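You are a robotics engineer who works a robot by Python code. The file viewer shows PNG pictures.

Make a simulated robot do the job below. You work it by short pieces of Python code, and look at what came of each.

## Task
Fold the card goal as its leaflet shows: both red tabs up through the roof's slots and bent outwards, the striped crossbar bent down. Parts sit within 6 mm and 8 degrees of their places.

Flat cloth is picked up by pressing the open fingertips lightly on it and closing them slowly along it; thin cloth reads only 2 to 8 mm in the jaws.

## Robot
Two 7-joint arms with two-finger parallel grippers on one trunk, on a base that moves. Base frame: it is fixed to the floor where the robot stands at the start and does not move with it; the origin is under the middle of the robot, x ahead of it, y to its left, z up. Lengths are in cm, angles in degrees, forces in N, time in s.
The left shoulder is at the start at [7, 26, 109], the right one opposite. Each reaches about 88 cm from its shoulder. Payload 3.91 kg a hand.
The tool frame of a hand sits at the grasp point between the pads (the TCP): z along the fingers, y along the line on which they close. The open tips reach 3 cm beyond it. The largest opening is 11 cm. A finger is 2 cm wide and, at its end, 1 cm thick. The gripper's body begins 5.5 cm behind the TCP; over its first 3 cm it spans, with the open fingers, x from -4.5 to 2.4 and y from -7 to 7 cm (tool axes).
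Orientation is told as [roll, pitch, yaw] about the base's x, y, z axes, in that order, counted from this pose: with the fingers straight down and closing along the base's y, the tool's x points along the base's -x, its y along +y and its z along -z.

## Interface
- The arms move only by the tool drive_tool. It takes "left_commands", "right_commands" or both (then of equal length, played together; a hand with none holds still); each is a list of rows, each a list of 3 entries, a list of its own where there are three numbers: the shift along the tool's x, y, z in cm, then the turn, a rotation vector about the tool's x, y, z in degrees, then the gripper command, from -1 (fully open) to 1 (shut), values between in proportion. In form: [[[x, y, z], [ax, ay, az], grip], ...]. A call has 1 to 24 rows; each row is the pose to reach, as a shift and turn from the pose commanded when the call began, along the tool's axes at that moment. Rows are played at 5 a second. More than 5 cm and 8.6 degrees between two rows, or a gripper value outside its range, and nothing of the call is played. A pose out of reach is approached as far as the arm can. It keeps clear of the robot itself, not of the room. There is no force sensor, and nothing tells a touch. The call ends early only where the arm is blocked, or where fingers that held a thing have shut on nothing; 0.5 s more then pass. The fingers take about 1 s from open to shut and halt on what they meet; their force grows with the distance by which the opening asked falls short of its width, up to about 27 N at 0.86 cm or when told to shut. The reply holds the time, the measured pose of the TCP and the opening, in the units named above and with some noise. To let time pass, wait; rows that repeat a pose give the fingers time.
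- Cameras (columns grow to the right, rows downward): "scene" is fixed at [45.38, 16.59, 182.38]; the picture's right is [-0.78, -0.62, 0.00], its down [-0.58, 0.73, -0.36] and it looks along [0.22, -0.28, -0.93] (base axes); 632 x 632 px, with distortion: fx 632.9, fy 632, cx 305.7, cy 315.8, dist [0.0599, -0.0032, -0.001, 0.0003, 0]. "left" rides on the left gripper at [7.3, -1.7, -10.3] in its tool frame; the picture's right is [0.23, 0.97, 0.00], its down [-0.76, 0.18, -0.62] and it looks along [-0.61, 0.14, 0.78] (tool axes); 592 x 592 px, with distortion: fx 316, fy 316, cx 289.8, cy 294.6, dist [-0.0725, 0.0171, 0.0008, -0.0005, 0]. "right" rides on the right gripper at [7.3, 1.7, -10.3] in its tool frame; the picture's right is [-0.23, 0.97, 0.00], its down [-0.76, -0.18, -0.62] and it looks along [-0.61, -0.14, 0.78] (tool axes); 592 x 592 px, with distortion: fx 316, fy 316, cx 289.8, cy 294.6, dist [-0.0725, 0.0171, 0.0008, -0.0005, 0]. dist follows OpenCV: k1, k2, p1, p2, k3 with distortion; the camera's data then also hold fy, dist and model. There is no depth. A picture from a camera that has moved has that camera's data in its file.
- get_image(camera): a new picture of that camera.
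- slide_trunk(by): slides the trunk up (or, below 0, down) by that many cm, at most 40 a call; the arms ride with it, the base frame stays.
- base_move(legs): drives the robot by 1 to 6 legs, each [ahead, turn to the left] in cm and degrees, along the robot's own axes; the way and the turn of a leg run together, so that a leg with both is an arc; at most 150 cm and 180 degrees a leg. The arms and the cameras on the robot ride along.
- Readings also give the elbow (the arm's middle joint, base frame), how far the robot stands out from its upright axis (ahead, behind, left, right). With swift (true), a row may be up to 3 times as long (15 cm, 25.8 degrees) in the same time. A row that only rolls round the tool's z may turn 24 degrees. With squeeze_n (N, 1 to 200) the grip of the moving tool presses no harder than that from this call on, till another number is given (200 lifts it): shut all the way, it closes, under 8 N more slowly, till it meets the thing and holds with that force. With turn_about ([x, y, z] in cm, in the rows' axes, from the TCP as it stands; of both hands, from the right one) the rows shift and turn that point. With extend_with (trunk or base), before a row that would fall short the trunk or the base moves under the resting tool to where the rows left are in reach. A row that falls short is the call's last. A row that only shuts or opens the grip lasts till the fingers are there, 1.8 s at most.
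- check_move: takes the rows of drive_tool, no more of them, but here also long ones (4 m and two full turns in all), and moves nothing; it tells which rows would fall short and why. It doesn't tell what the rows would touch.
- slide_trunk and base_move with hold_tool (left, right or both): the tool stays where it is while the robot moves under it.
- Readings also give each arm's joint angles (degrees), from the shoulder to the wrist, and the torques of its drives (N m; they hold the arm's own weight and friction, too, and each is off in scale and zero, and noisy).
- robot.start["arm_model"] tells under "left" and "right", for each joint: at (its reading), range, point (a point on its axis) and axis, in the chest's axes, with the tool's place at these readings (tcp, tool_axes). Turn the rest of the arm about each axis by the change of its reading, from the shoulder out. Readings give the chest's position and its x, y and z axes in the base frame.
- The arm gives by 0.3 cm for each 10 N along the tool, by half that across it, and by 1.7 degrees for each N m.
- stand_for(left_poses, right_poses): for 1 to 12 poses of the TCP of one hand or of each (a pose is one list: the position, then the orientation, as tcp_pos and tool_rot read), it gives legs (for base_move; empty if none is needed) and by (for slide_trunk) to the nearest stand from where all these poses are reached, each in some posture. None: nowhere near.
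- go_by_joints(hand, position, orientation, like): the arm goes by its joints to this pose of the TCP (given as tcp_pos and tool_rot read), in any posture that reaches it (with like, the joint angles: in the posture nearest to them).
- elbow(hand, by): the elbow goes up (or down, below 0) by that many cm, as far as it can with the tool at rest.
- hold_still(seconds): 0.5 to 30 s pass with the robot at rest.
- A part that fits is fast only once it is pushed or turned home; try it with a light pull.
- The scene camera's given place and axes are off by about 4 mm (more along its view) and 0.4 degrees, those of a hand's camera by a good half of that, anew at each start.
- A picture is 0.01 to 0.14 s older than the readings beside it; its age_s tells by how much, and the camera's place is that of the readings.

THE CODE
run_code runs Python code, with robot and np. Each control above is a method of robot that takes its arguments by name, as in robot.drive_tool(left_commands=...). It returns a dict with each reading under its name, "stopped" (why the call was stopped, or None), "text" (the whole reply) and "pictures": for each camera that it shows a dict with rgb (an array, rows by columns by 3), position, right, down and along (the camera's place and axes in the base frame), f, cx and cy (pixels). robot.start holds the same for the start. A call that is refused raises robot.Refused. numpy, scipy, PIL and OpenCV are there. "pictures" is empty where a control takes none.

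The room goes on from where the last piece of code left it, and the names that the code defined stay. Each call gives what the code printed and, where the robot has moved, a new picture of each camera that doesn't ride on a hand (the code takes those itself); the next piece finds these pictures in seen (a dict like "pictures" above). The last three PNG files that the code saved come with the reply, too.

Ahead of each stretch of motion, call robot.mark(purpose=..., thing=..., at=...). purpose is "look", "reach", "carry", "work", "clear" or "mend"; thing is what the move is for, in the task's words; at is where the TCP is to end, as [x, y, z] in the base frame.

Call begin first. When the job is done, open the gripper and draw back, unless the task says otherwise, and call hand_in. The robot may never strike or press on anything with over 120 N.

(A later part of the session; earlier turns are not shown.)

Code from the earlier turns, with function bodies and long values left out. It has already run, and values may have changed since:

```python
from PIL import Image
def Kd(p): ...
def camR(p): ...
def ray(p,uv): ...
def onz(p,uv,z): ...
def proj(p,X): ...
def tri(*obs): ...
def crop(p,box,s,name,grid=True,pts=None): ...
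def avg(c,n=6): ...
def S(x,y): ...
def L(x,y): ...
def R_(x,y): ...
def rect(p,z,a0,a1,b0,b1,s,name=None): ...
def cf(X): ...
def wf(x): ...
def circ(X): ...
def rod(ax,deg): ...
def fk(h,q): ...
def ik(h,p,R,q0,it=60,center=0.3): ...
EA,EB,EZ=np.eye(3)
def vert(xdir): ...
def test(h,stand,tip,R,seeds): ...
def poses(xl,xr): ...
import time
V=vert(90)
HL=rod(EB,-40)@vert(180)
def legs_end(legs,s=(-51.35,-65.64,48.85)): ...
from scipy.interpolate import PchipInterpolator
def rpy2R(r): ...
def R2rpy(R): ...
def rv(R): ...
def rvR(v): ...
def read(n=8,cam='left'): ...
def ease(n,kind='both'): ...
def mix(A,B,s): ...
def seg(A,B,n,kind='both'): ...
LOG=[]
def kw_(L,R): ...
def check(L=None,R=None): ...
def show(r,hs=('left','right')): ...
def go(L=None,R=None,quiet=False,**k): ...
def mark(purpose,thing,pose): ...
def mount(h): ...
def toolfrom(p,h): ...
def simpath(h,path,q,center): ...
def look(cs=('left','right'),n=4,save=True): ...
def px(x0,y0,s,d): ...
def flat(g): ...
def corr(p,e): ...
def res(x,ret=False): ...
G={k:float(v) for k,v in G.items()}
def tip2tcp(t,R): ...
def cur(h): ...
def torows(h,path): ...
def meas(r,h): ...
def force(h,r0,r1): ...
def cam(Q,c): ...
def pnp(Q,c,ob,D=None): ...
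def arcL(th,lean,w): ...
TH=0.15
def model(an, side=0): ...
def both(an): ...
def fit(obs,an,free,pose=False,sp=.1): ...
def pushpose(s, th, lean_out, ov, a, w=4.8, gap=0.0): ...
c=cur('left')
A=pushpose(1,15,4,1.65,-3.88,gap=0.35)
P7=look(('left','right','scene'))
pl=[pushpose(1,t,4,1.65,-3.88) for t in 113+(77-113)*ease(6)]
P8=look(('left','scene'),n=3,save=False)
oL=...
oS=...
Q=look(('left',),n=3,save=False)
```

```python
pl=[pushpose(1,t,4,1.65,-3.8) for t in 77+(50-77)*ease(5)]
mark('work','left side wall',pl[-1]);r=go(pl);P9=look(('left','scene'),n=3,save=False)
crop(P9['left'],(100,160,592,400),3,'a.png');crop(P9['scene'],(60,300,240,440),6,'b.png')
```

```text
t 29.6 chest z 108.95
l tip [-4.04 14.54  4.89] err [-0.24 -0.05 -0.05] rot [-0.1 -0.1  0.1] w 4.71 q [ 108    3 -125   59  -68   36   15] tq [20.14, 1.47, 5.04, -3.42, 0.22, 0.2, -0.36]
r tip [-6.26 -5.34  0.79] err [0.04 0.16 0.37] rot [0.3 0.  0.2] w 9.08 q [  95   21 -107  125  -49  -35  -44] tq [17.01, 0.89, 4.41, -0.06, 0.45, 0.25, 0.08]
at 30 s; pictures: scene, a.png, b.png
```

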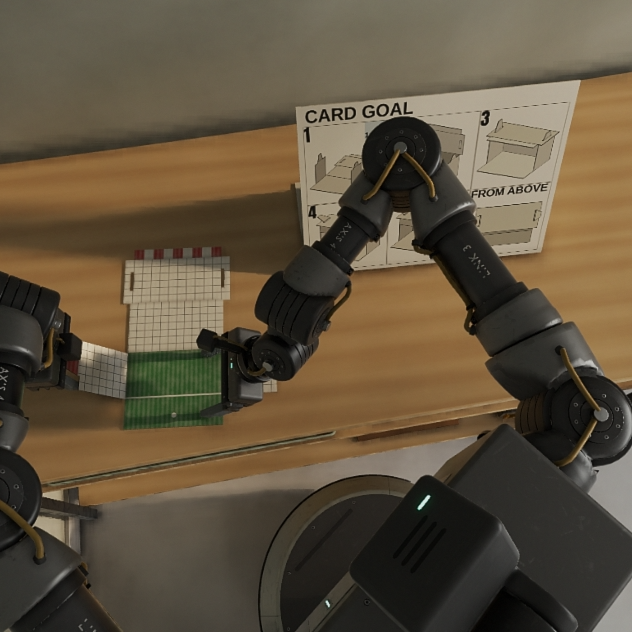

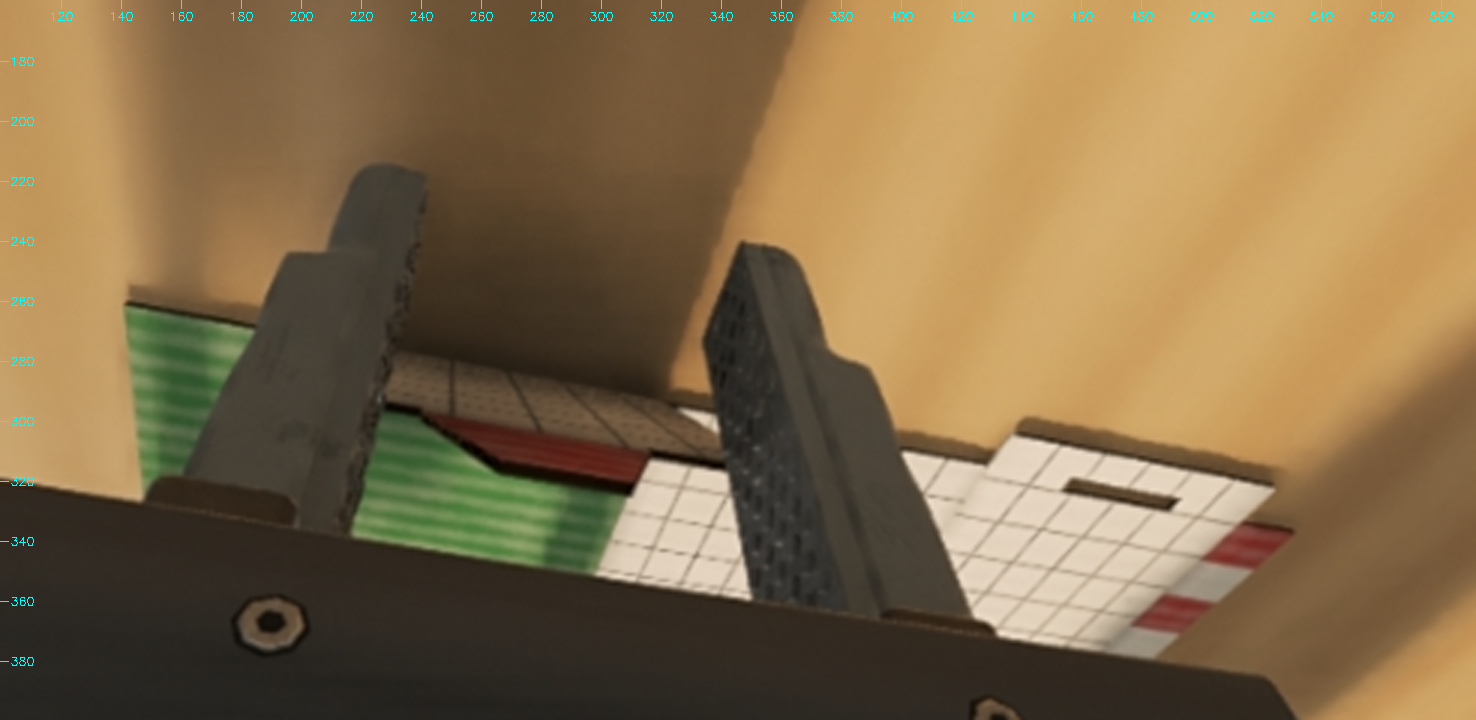

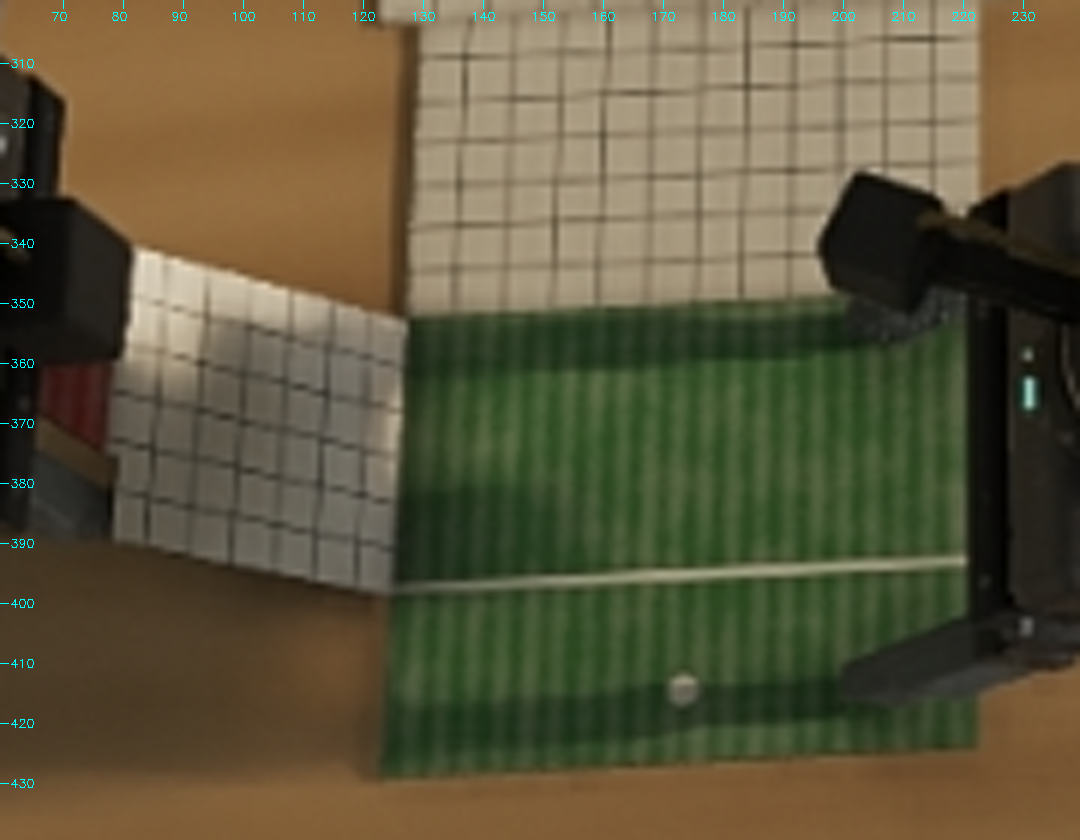

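```python
oL=(P9,'left',px(100,160,3,{"LTf'":(421,411),"LTb'":(649,453),"LTtf'":(496,459),"LTtb'":(633,483),"LTtf":(498,472),"LTtb":(632,495),'FL':(124,305),'BL':(676,405),'roofLn':(1017,435),'backL':(988,465),'roofLf':(1276,488),'barLf':(1294,532)}))
oS=(P9,'scene',px(60,300,6,dict(LWf=(113,538),LTf=(108,454),lineL=(391,594),BL=(408,318),FL=(380,779),FR=(978,747),dot=(683,690))))
fit([oL],dict(L=50),['L'],pose=True);fit([oS],dict(L=50),['L'],pose=True)
time.sleep(2)
Q=look(('left',),n=3,save=False);print(np.abs(Q['left']['rgb'].astype(int)-P9['left']['rgb'])[280:340,240:320].mean())
Image.fromarray(np.hstack([crop(P9['left'],(210,260,360,350),5,None),crop(Q['left'],(210,260,360,350),5,None)])).save('a.png')
```

```text
{'L': (54.4, 0.1)} pose [ 0.04 -0.04 -0.01] rms 1.76 cam shift [array([-0.  , -0.  , -0.02])]
{'L': (54.8, 0.6)} pose [-0.11 -0.08 -0.03] rms 0.36 cam shift [array([ 0., -0.,  0.])]
0.8017361111111111
at 30 s; pictures: a.png
```

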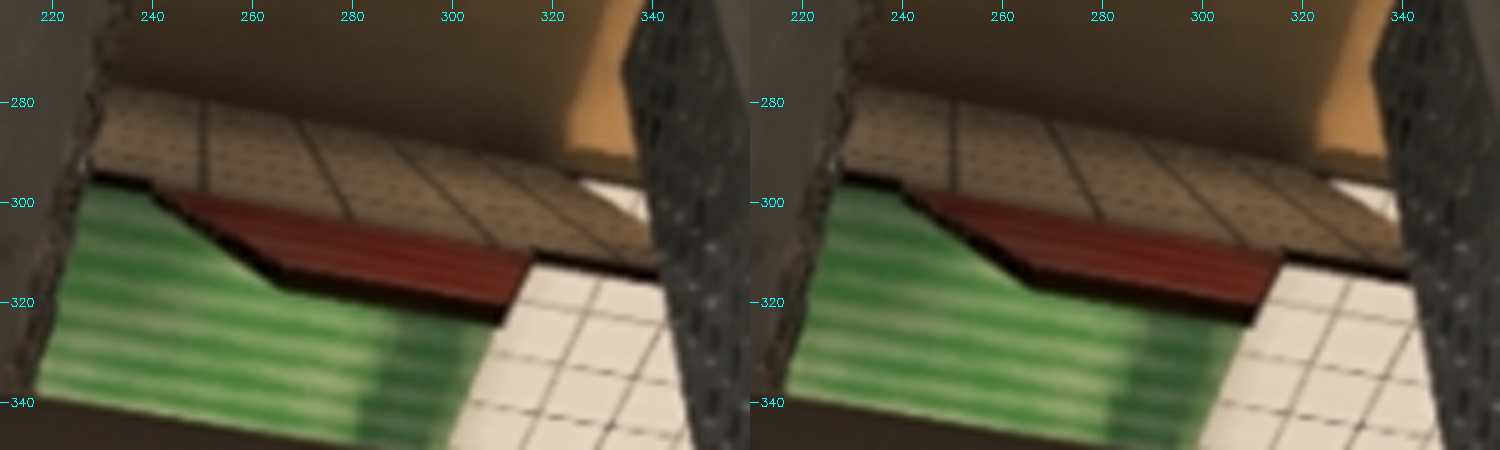

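```python
def pushpose(s,th,lean_out,ov,a,w=4.8,gap=0.0):
    R=rod(EA,-s*lean_out)@V;d=R[:,2];out=s*R[:,0]
    hp=np.array([a,s*G['w']-0.05,-TH/2]);Rw=rod(EA,s*th)
    def wp(rad): return hp+Rw@np.array([0,s*rad,-TH/2])
    cpt=wp(G['H'])+ov*d if th<90-lean_out else wp(G['H']-ov)
    return (cpt+(1.0+gap)*out-0.2*d,R,w)
pl=[pushpose(1,t,4,1.85,-3.8) for t in 50+(140-50)*ease(11)]
check(pl+[pushpose(1,t,4,1.85,-3.8) for t in (150,160,170,176)])
mark('work','left side wall',pl[-1]);r=go(pl);print(force('left',LOG[-4][0],r))
e=meas(r,'left')[0]-cur('left')[0]
if not r['stopped'] and e[2]<0.2 and e[1]<0.2:
    r0=r;pl=[pushpose(1,t,4,1.85,-3.8) for t in 140+(171-140)*ease(5)]
    mark('work','left side wall',pl[-1]);r=go(pl);print(force('left',r0,r))
P10=look(('left','right'),n=1)
```

```text
every row is in reach
t 32.2 chest z 108.95
l tip [-4.    3.46  4.49] err [-0.2  -0.14 -0.12] rot [ 0.  -0.1  0.1] w 4.71 q [ 107    2 -113   76  -70   25   34] tq [18.36, 1.07, 6.84, -2.71, 0.17, 0.28, -0.31]
r tip [-6.26 -5.34  0.79] err [0.04 0.16 0.37] rot [0.3 0.  0.2] w 9.08 q [  95   21 -107  125  -49  -35  -44] tq [16.45, 0.79, 4.1, 0.12, 0.42, 0.21, 0.03]
[ 0.5 -0.8 -0.6]
t 33.9 chest z 108.95
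l tip [-4.02  1.98  1.23] err [-0.22 -0.03  0.01] rot [ 0.  -0.1  0.1] w 4.75 q [ 104    1 -113   78  -68   21   36] tq [18.83, 1.39, 7.05, -1.78, 0.23, 0.23, -0.23]
r tip [-6.26 -5.34  0.79] err [0.04 0.16 0.37] rot [0.3 0.  0.2] w 9.08 q [  95   21 -107  125  -49  -35  -44] tq [16.96, 1.58, 4.31, 0.33, 0.36, 0.26, 0.15]
[ 1.8  0.5 -1.8]
at 34 s; pictures: scene, left.png, right.png
```

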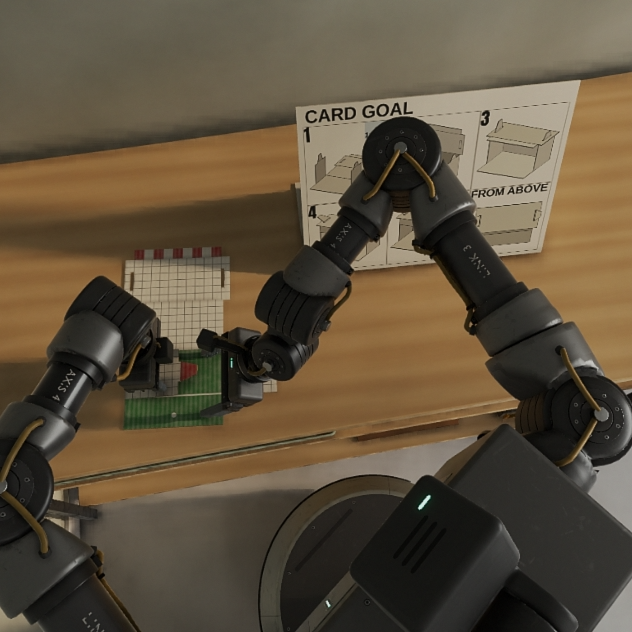

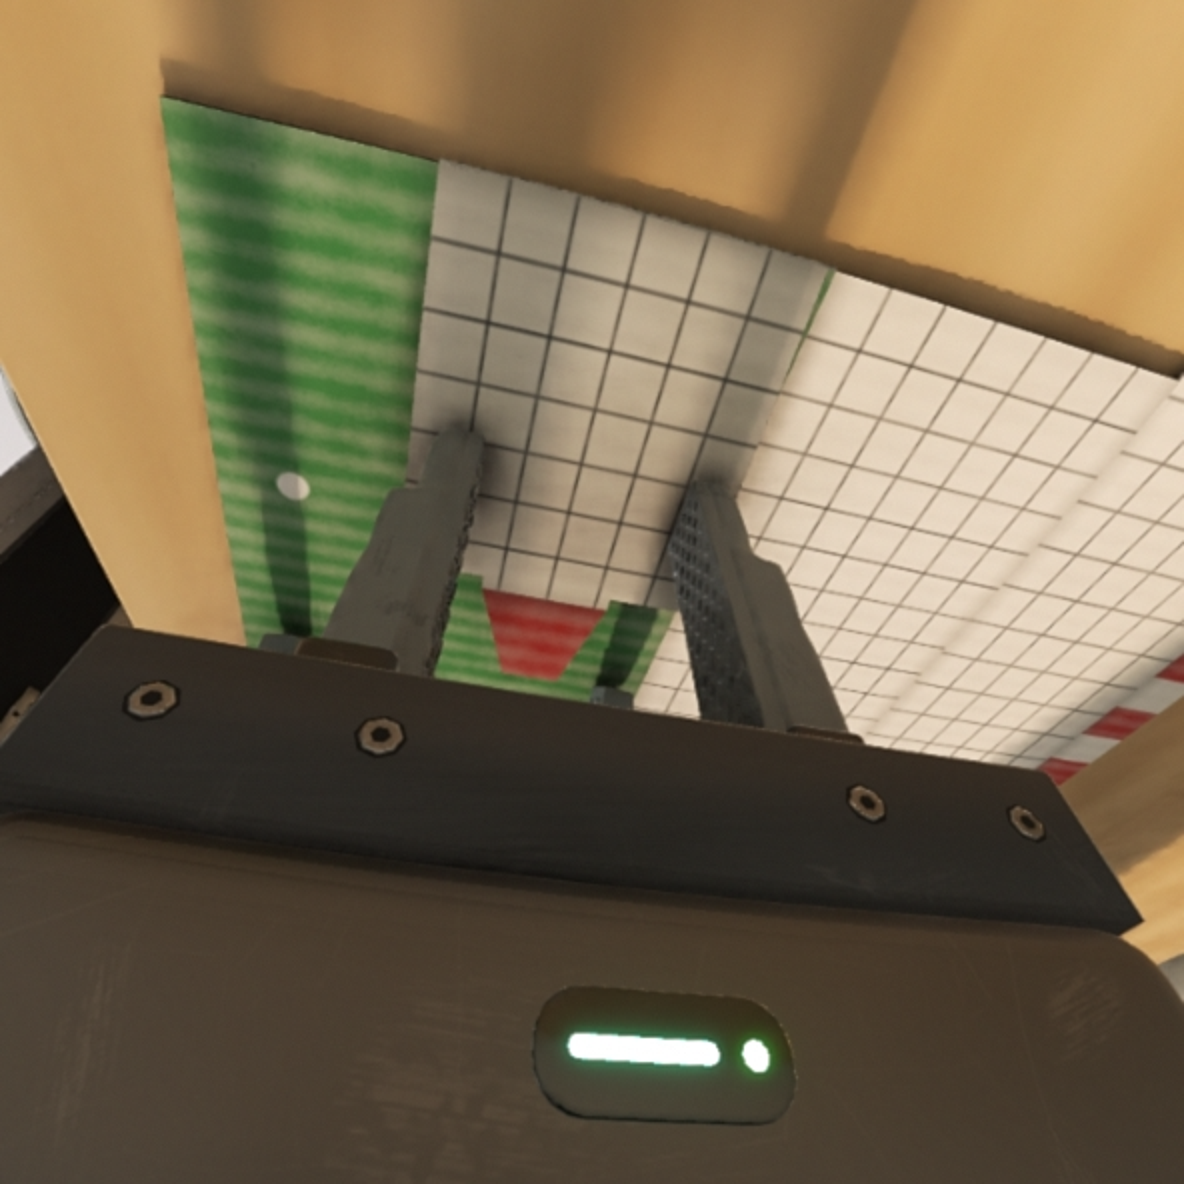

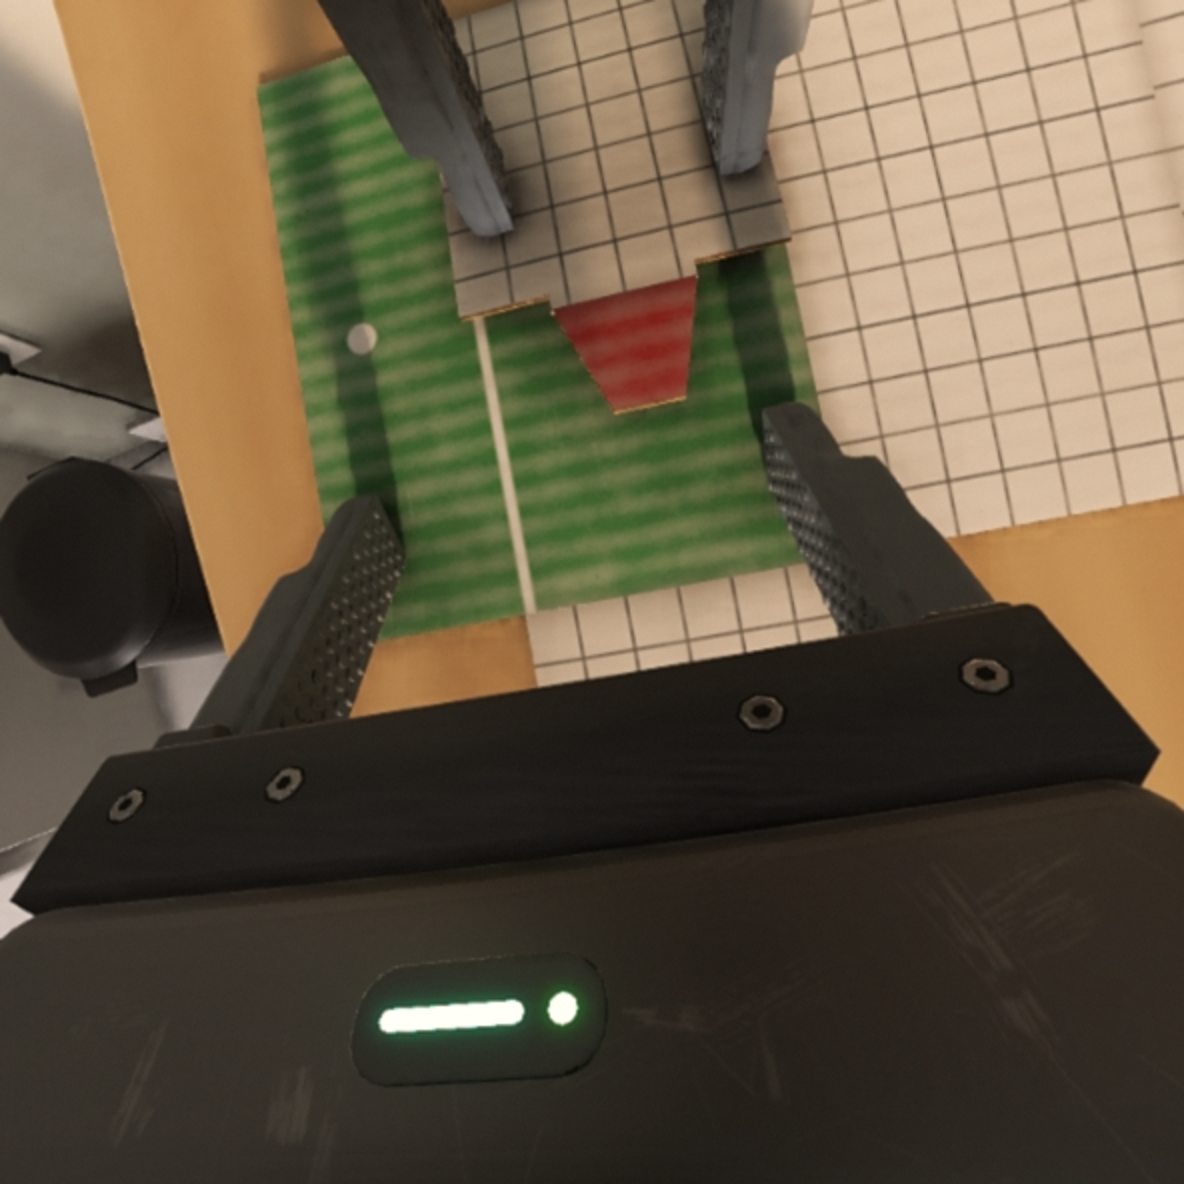

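```python
oL=(P10,'left',px(0,0,2,{"LTf'":(482,589),"LTb'":(606,612),"LTtf'":(503,673),"LTtb'":(557,682),'FL':(161,97),'dot':(293,486),'BL':(837,271),'backL':(1178,379)}))
oR=(P10,'right',px(0,0,2,{"LWf'":(459,316),"LWb'":(791,238),"LTf'":(552,310),"LTb'":(698,276),"LTtf'":(614,411),"LTtb'":(686,396),'dot':(362,339),'FL':(258,92),'lineR':(525,614)}))
fit([oL,oR],dict(L=171),['L'],pose=True)
pl=[pushpose(1,t,4,1.85,-3.8) for t in 171+(78-171)*ease(10)]
mark('work','left side wall',pl[-1]);r=go(pl);P11=look(('left','scene'),n=3,save=False)
crop(P11['left'],(100,130,592,400),3,'a.png');crop(P11['scene'],(60,300,240,440),6,'b.png')
```

```text
{'L': (171.5, 0.1)} pose [-0.15 -0.21 -0.03] rms 1.23 cam shift [array([-0.09, -0.01, -0.06]), array([0.09, 0.01, 0.18])]
t 36.2 chest z 108.94
l tip [-3.98 10.64  6.85] err [-0.18 -0.07 -0.  ] rot [-0.1 -0.1  0.1] w 4.75 q [ 110    3 -120   66  -70   33   21] tq [20.09, 2.62, 6.68, -3.2, 0.21, 0.32, -0.35]
r tip [-6.26 -5.34  0.79] err [0.04 0.16 0.37] rot [0.3 0.  0.2] w 9.08 q [  95   21 -107  125  -49  -35  -44] tq [16.76, 1.06, 4.49, -0.59, 0.44, 0.16, 0.1]
at 36 s; pictures: scene, a.png, b.png
```

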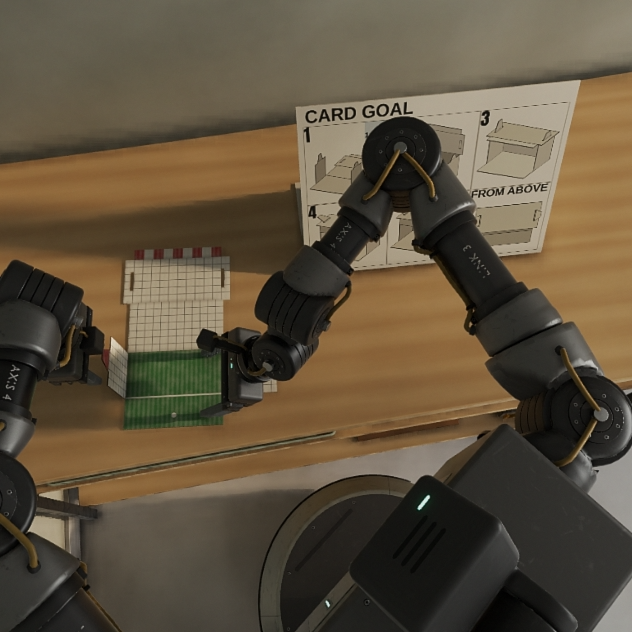

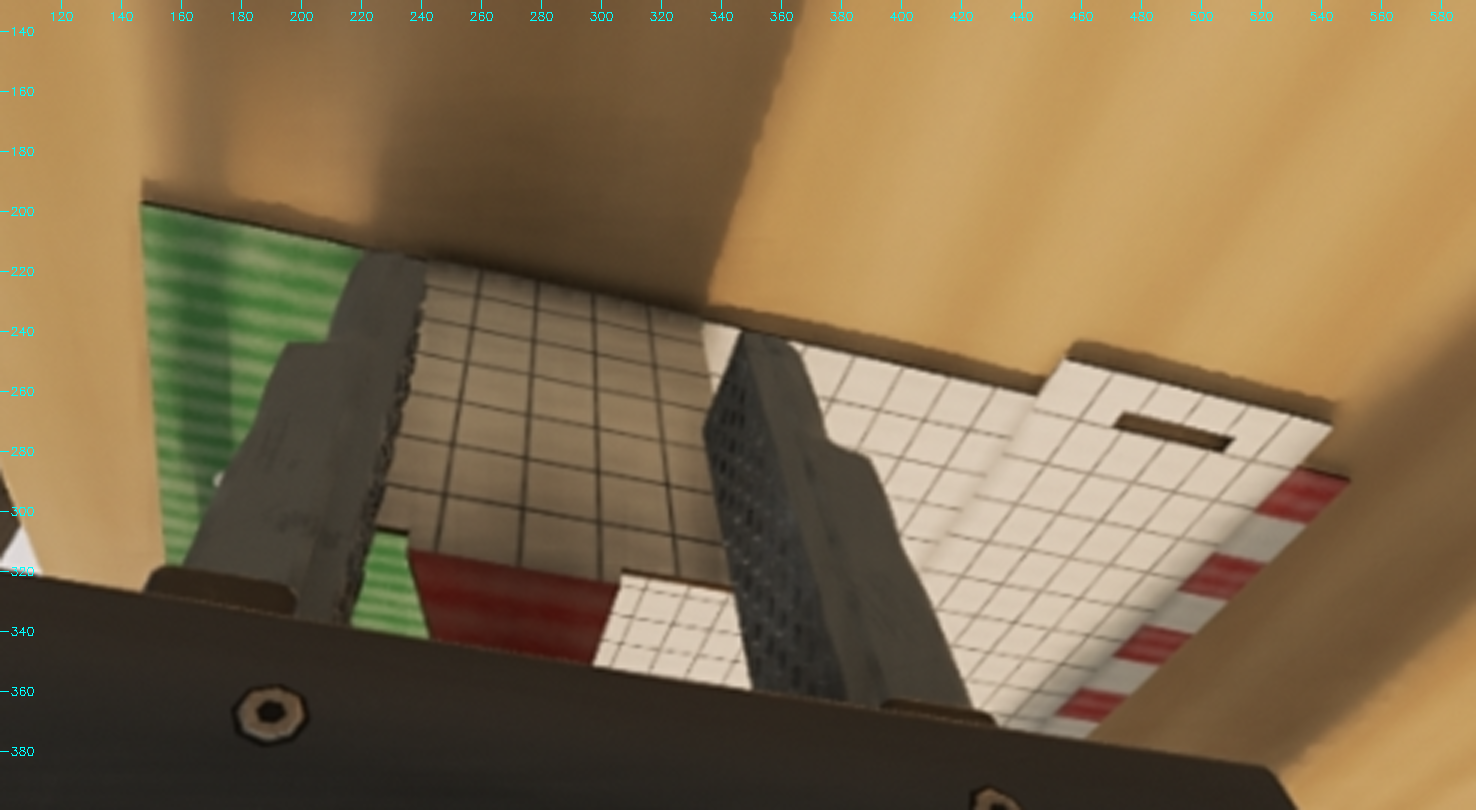

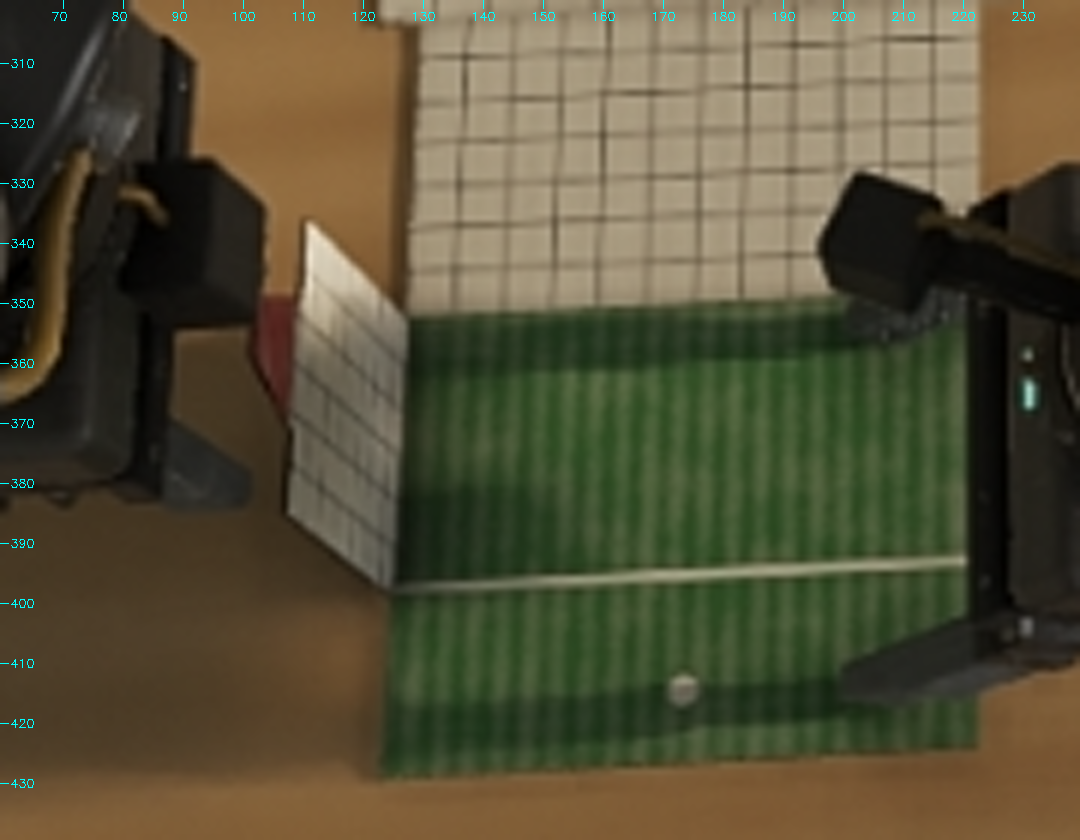

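```python
oL=(P11,'left',px(100,130,3,{"LTf'":(408,547),"LTb'":(620,583),'FL':(140,203),'BL':(702,322),'roofLn':(1065,358),'backL':(1037,395),'roofLf':(1333,427),'barLf':(1350,480)}))
oS=(P11,'scene',px(60,300,6,dict(LWf=(287,513),LWb=(306,217),LTf=(290,425),LTb=(297,298),lineL=(391,594),BL=(408,318),FL=(380,779),FR=(978,747),dot=(683,690))))
fit([oL],dict(L=88),['L'],pose=True);fit([oS],dict(L=88),['L'],pose=True)
Q=look(('left',),n=3,save=False);print(np.abs(Q['left']['rgb'].astype(int)-P11['left']['rgb'])[280:340,240:320].mean())
Image.fromarray(np.hstack([crop(P11['left'],(210,280,360,360),5,None),crop(Q['left'],(210,280,360,360),5,None)])).save('a.png')
```

```text
{'L': (88.0, 0.2)} pose [ 0.   -0.25 -0.07] rms 0.68 cam shift [array([-0.  ,  0.  , -0.06])]
{'L': (87.8, 0.4)} pose [-0.11 -0.08 -0.06] rms 0.37 cam shift [array([0., 0., 0.])]
0.6251388888888889
at 36 s; pictures: a.png
```

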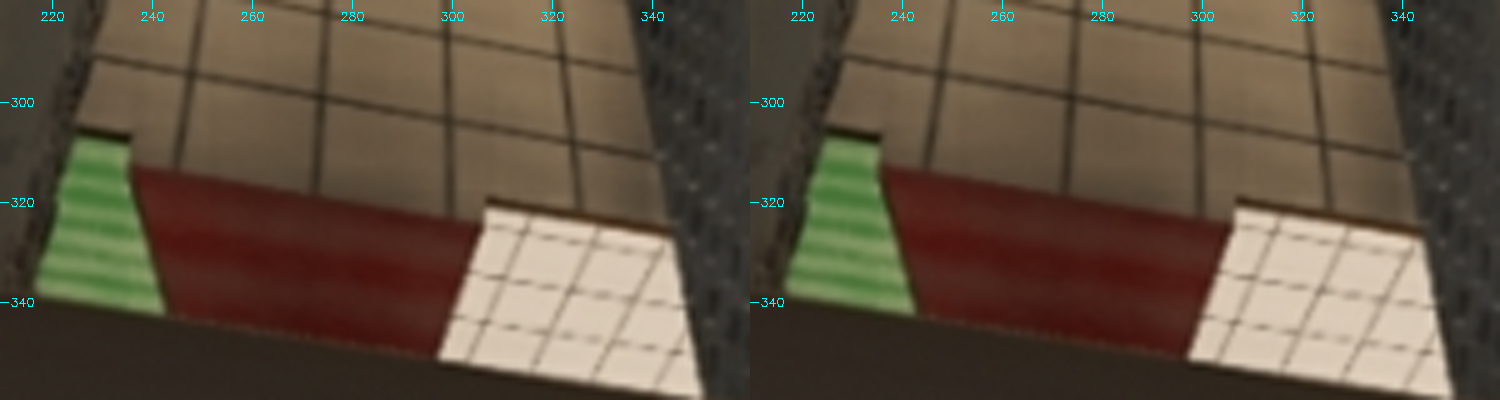

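```python
pl=[pushpose(1,t,4,1.85,-3.8) for t in 78+(174.7-78)*ease(11)]
mark('work','left side wall',pl[-1]);r=go(pl);P12=look(('right',),n=1,save=False)
pl=[pushpose(1,t,4,1.85,-3.8) for t in 174.7+(82-174.7)*ease(10)]
mark('work','left side wall',pl[-1]);r=go(pl);P13=look(('left','scene'),n=3,save=False)
crop(P13['left'],(100,130,592,400),3,'a.png');crop(P13['scene'],(60,300,240,440),6,'b.png')
Image.fromarray(np.hstack([crop(P10['right'],(220,100,410,220),4,None),crop(P12['right'],(220,100,410,220),4,None)])).save('c.png')
```

```text
t 38.7 chest z 108.85
l tip [-4.05  1.83  1.18] err [-0.25 -0.11  0.41] rot [ 0.  -0.1  0.1] w 4.75 q [ 104    1 -113   78  -68   21   36] tq [13.79, -0.14, 4.44, -1.45, 0.41, 0.25, -0.29]
r tip [-6.26 -5.35  0.79] err [0.04 0.15 0.37] rot [ 0.3 -0.1  0.1] w 9.08 q [  95   21 -107  125  -49  -35  -45] tq [16.16, 0.95, 4.79, -0.1, 0.67, 0.4, 0.07]
t 41.2 chest z 109.13
l tip [-3.81  9.9   6.96] err [-0.01 -0.19 -0.01] rot [-0.1 -0.1  0.1] w 4.75 q [ 110    3 -119   67  -70   32   22] tq [20.55, 1.25, 6.07, -3.74, 0.04, 0.25, -0.35]
r tip [-6.27 -5.35  0.79] err [0.03 0.15 0.37] rot [0.3 0.  0.2] w 9.08 q [  95   21 -107  125  -49  -35  -45] tq [16.21, 0.46, 4.41, -0.53, 0.41, 0.19, 0.07]
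at 41 s; pictures: scene, a.png, b.png, c.png
```

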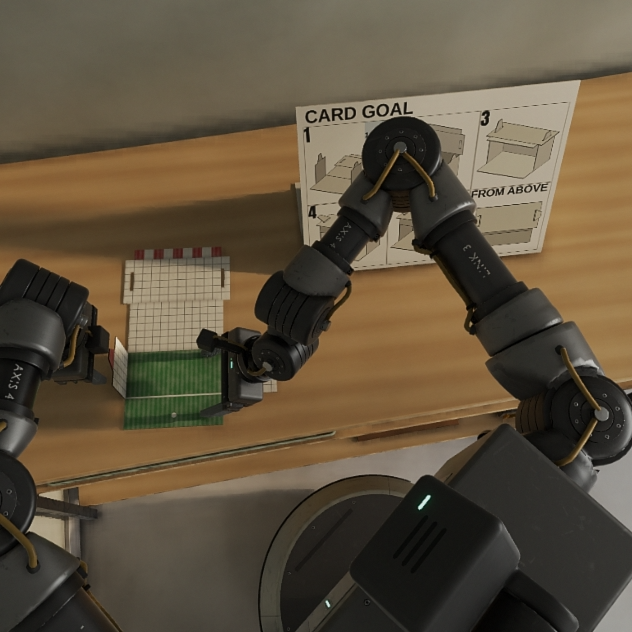

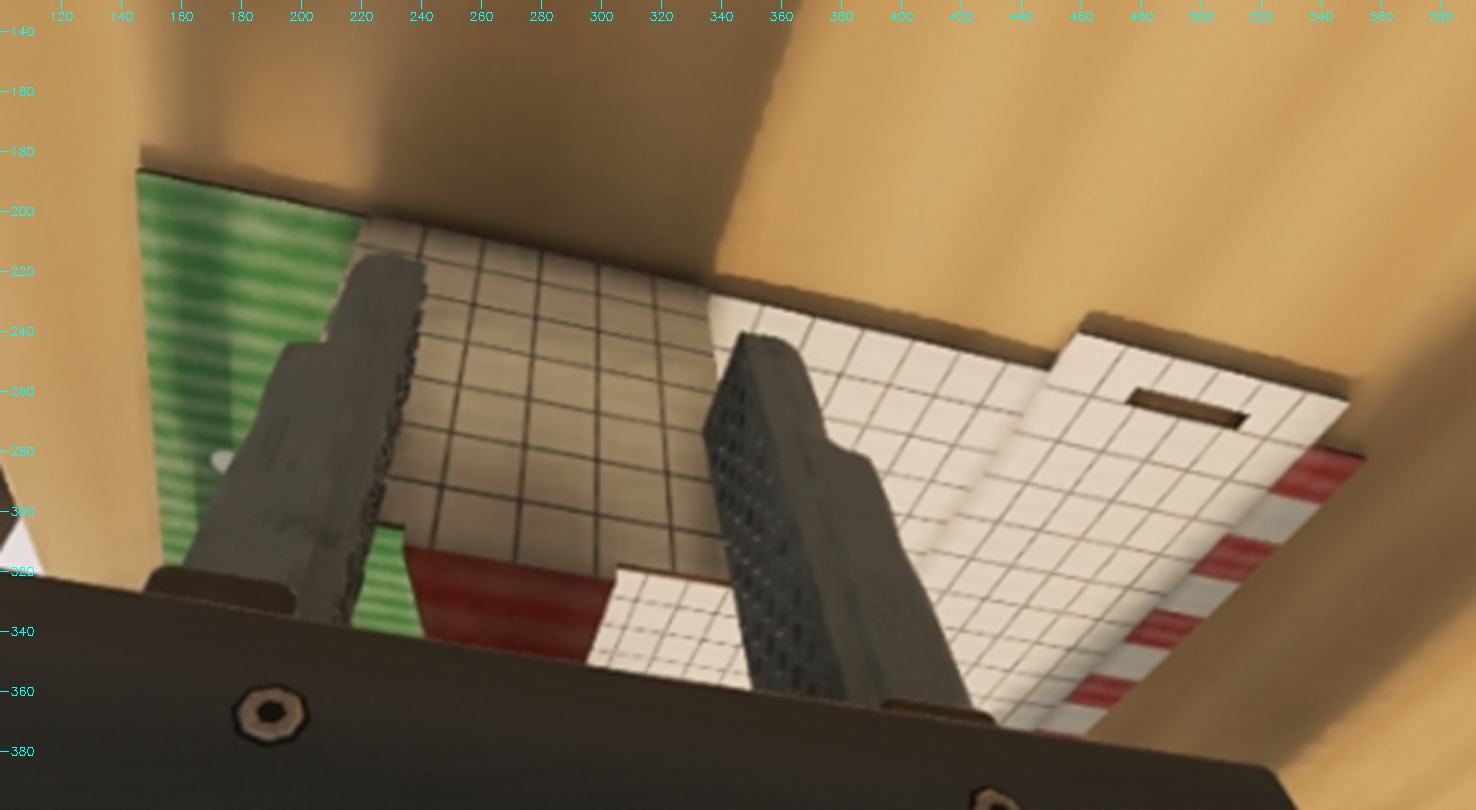

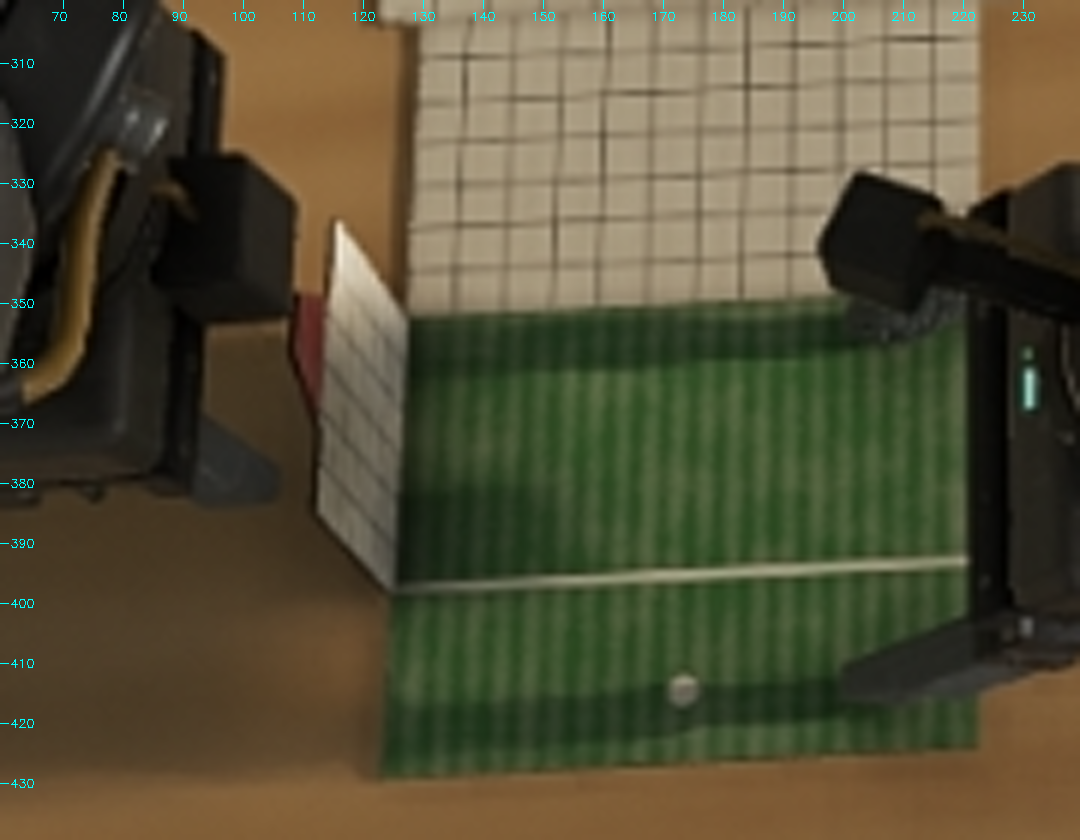

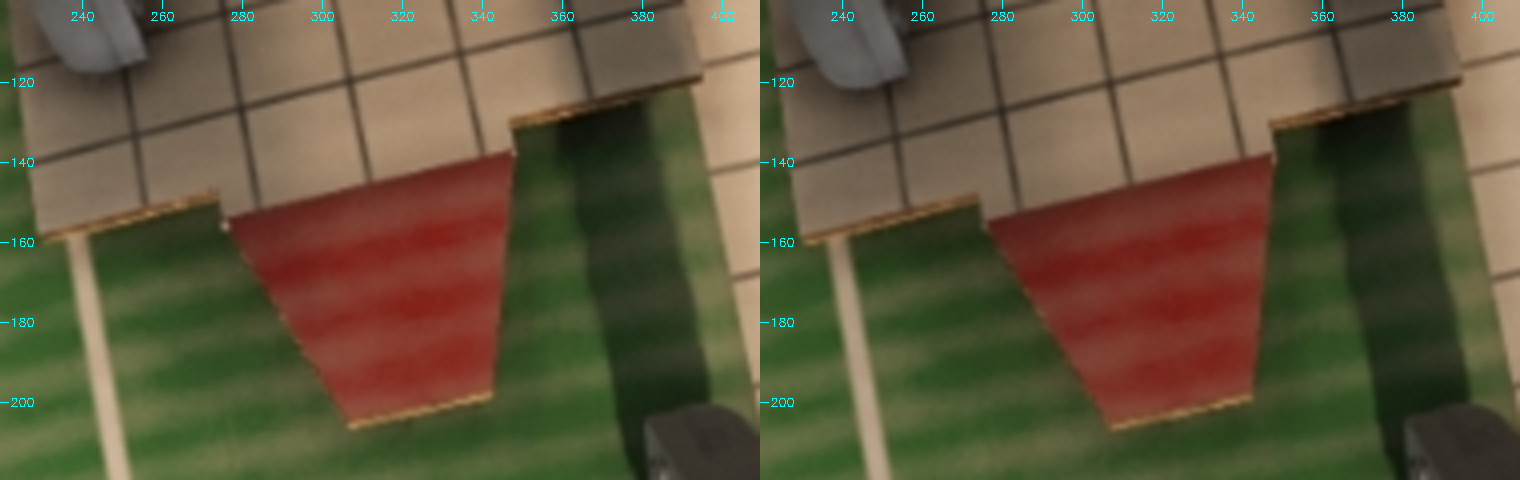

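```python
oL=(P13,'left',px(100,130,3,{"LTf'":(403,543),"LTb'":(615,579),'FL':(136,171),'BL':(709,295),'roofLn':(1079,333),'backL':(1049,371),'roofLf':(1350,402),'barLf':(1366,458)}))
oS=(P13,'scene',px(60,300,6,dict(LWf=(317,511),LWb=(337,216),LTf=(320,423),LTb=(327,296),lineL=(391,594),BL=(408,318),FL=(380,779),FR=(978,747),dot=(683,690))))
fit([oL],dict(L=88),['L'],pose=True);fit([oS],dict(L=88),['L'],pose=True)
print(force('left',LOG[-4][0],LOG[-2][0]))
```

```text
{'L': (92.4, 0.2)} pose [-0.02 -0.1   0.03] rms 0.85 cam shift [array([-0.  , -0.  , -0.08])]
{'L': (92.6, 0.3)} pose [-0.11 -0.09 -0.11] rms 0.32 cam shift [array([0., 0., 0.])]
[-1.9  0.4 11.5]
at 41 s; pictures: none, as the robot has not moved
```

```python
OFF={'left':np.array([0.15,-0.05,0.02]),'right':np.array([-0.18,-0.22,-0.02])}
PAN={'L':['LWf0','LWb0','LWb','LWf'],'R':['RWf0','RWb0','RWb','RWf'],'tL':['LTf','LTb','LTtb','LTtf'],'tR':['RTf','RTb','RTtb','RTtf'],'B':['BL','BR','backR','backL'],'roof':['roofLn','roofRn','roofRf','roofLf'],'bar':['barLn','barRn','barRf','barLf']}
def cloud(an):
    D=model(an,.5);out={}
    for k,c in PAN.items():
        p=[D[x] for x in c];n=int(np.linalg.norm(p[1]-p[0])/.25)+2;m=int(np.linalg.norm(p[3]-p[0])/.25)+2
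        u,v=[x.reshape(-1,1) for x in np.meshgrid(np.linspace(0,1,n),np.linspace(0,1,m))]
        out[k]=(1-v)*((1-u)*p[0]+u*p[1])+v*((1-u)*p[3]+u*p[2])
    return out
def boxes(h,w):
    s=-1 if h=='left' else 1;y=w/2;Y=max(5.5,y+1.5)
    return {'tip+':((-1,y,.5),(1,y+1,3)),'tip-':((-1,-y-1,.5),(1,-y,3)),'fin+':((-1.05,y,-5.5),(1.05,y+1.8,.5)),'fin-':((-1.05,-y-1.8,-5.5),(1.05,-y,.5)),'body':((-2.4,-Y,-13),(2.4,Y,-5.5)),'side':((-4.5,-3.5,-9),(-2.4,3.5,-5.5)),'cam':((5.8,s*1.9-2,-14),(10.5,s*1.9+2,-9.2)),'wrist':((-4.5,-4.5,-23),(4.5,4.5,-13))}
def clear(h,pose,an,cl=None):
    t,R,w=pose;o=tip2tcp(np.array(t)-OFF[h],R);res=[]
    for k,X in (cl or cloud(an)).items():
        Xt=(X-o)@R
        for b,(lo,hi) in boxes(h,w).items():
            q=np.maximum(np.array(lo)-Xt,Xt-np.array(hi));d=np.linalg.norm(np.maximum(q,0),axis=1)+np.minimum(q.max(1),0)
            res.append((round(float(d.min()),2),k,b))
    return sorted(res)
def clearpath(h,path,an):
    cl=cloud(an);print(h,[clear(h,p,an,cl)[0] for p in path])
def spline(keys,ts,n,kind='both'):
    R0=keys[0][1];Y=np.array([np.r_[k[0],rv(k[1]@R0.T),k[2]] for k in keys]);f=PchipInterpolator(np.array(ts,float)/ts[-1],Y)
    return [(y[:3],rvR(y[3:6])@R0,y[6]) for y in f(ease(n,kind))]
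def steps(h,path):
    p=[cur(h)]+path;return max(np.linalg.norm(rv(a[1].T@b[1])) for a,b in zip(p,p[1:])).round(1),max(np.linalg.norm(tip2tcp(*a[:2])-tip2tcp(*b[:2])) for a,b in zip(p,p[1:])).round(1)
AN=dict(L=92.4)
c=cur('left');Hp=(np.array([-10.4,1.3,0.55])+OFF['left'],HL,8.0)
def RM(A,B,s): return mix(A,B,s)[1]
pl=spline([c,((-9,11.2,7.3),RM(c,Hp,.25),4.8),((-12.8,8,6),RM(c,Hp,.55),5.5),((-11.2,2,2.6),RM(c,Hp,.93),8),(Hp[0]+[0,0,.8],HL,8),Hp],[0,1,2,3.3,3.8,4.2],20)
c=cur('right');Gp=(np.array([-4.02,-15.6,-0.17])+OFF['right'],V,9.0)
pr=spline([c,(c[0]+[0,-.3,1.3],RM(c,Gp,.03),9),((-5,-11,3),RM(c,Gp,.55),9),(Gp[0]+[0,0,1.2],V,9),Gp],[0,.6,2,3.5,4.2],20)
clearpath('left',pl,AN);clearpath('right',pr,AN);print(steps('left',pl),steps('right',pr));check(pl,pr)
print(simpath('left',pl,r['left_joint angles'],.3)[-1][0].round())
```

```text
left [(1.68, 'L', 'tip-'), (1.89, 'L', 'tip-'), (2.13, 'L', 'tip-'), (2.55, 'L', 'tip-'), (3.11, 'L', 'tip-'), (3.62, 'L', 'tip+'), (3.45, 'L', 'tip+'), (3.21, 'L', 'tip+'), (3.16, 'L', 'tip+'), (2.95, 'L', 'tip+'), (2.54, 'L', 'tip+'), (2.17, 'L', 'tip+'), (1.99, 'L', 'tip+'), (2.06, 'L', 'tip+'), (2.2, 'L', 'tip+'), (2.23, 'L', 'tip+'), (2.23, 'L', 'tip+'), (2.24, 'L', 'tip+'), (2.24, 'L', 'tip+'), (2.25, 'L', 'tip+')]
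right [(0.62, 'B', 'tip+'), (0.75, 'B', 'tip+'), (1.01, 'B', 'tip+'), (1.27, 'B', 'tip+'), (1.51, 'B', 'tip+'), (1.78, 'B', 'tip+'), (2.07, 'R', 'tip+'), (2.35, 'R', 'tip+'), (2.55, 'R', 'tip+'), (2.62, 'R', 'tip+'), (2.5, 'R', 'tip+'), (2.26, 'R', 'tip+'), (1.94, 'R', 'tip+'), (1.61, 'R', 'tip+'), (1.29, 'R', 'tip+'), (1.0, 'R', 'tip-'), (0.77, 'R', 'tip-'), (0.62, 'R', 'tip-'), (0.59, 'R', 'tip-'), (0.59, 'R', 'tip-')]
(np.float64(8.1), np.float64(1.7)) (np.float64(4.5), np.float64(1.1))
every row is in reach
[  93.   29. -106.  127.  -48.  -37.  133.]
at 41 s; pictures: scene
```

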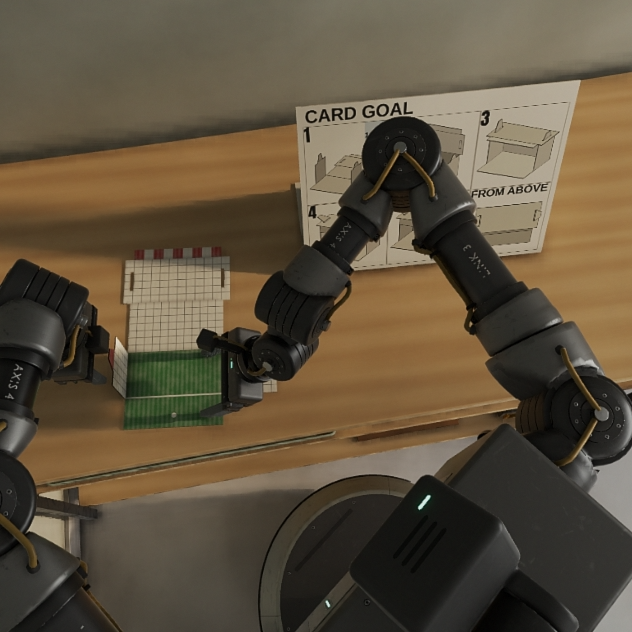

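```python
mark('reach','right side wall and floor of the card goal',pr[-1]);r=go(pl,pr);print(cf(r['right_elbow']));P14=look()
```

```text
t 45.7 chest z 109.1
l tip [-10.47   1.28   0.95] err [-0.22  0.03  0.38] rot [ 0.  -0.1  0.1] w 7.85 q [  89   31 -100  127  -54  -38  132] tq [12.7, -0.69, 6.54, 0.15, 0.51, 0.16, -0.26]
r tip [ -4.25 -15.62   0.08] err [-0.05  0.2   0.27] rot [-0.1 -0.   0.2] w 9.07 q [ 106   14 -112  117  -67    6  -36] tq [17.46, 1.46, 4.71, -1.33, 0.58, -0.03, 0.13]
[ 10.374 -31.805  38.225]
at 46 s; pictures: scene, left.png, right.png
```

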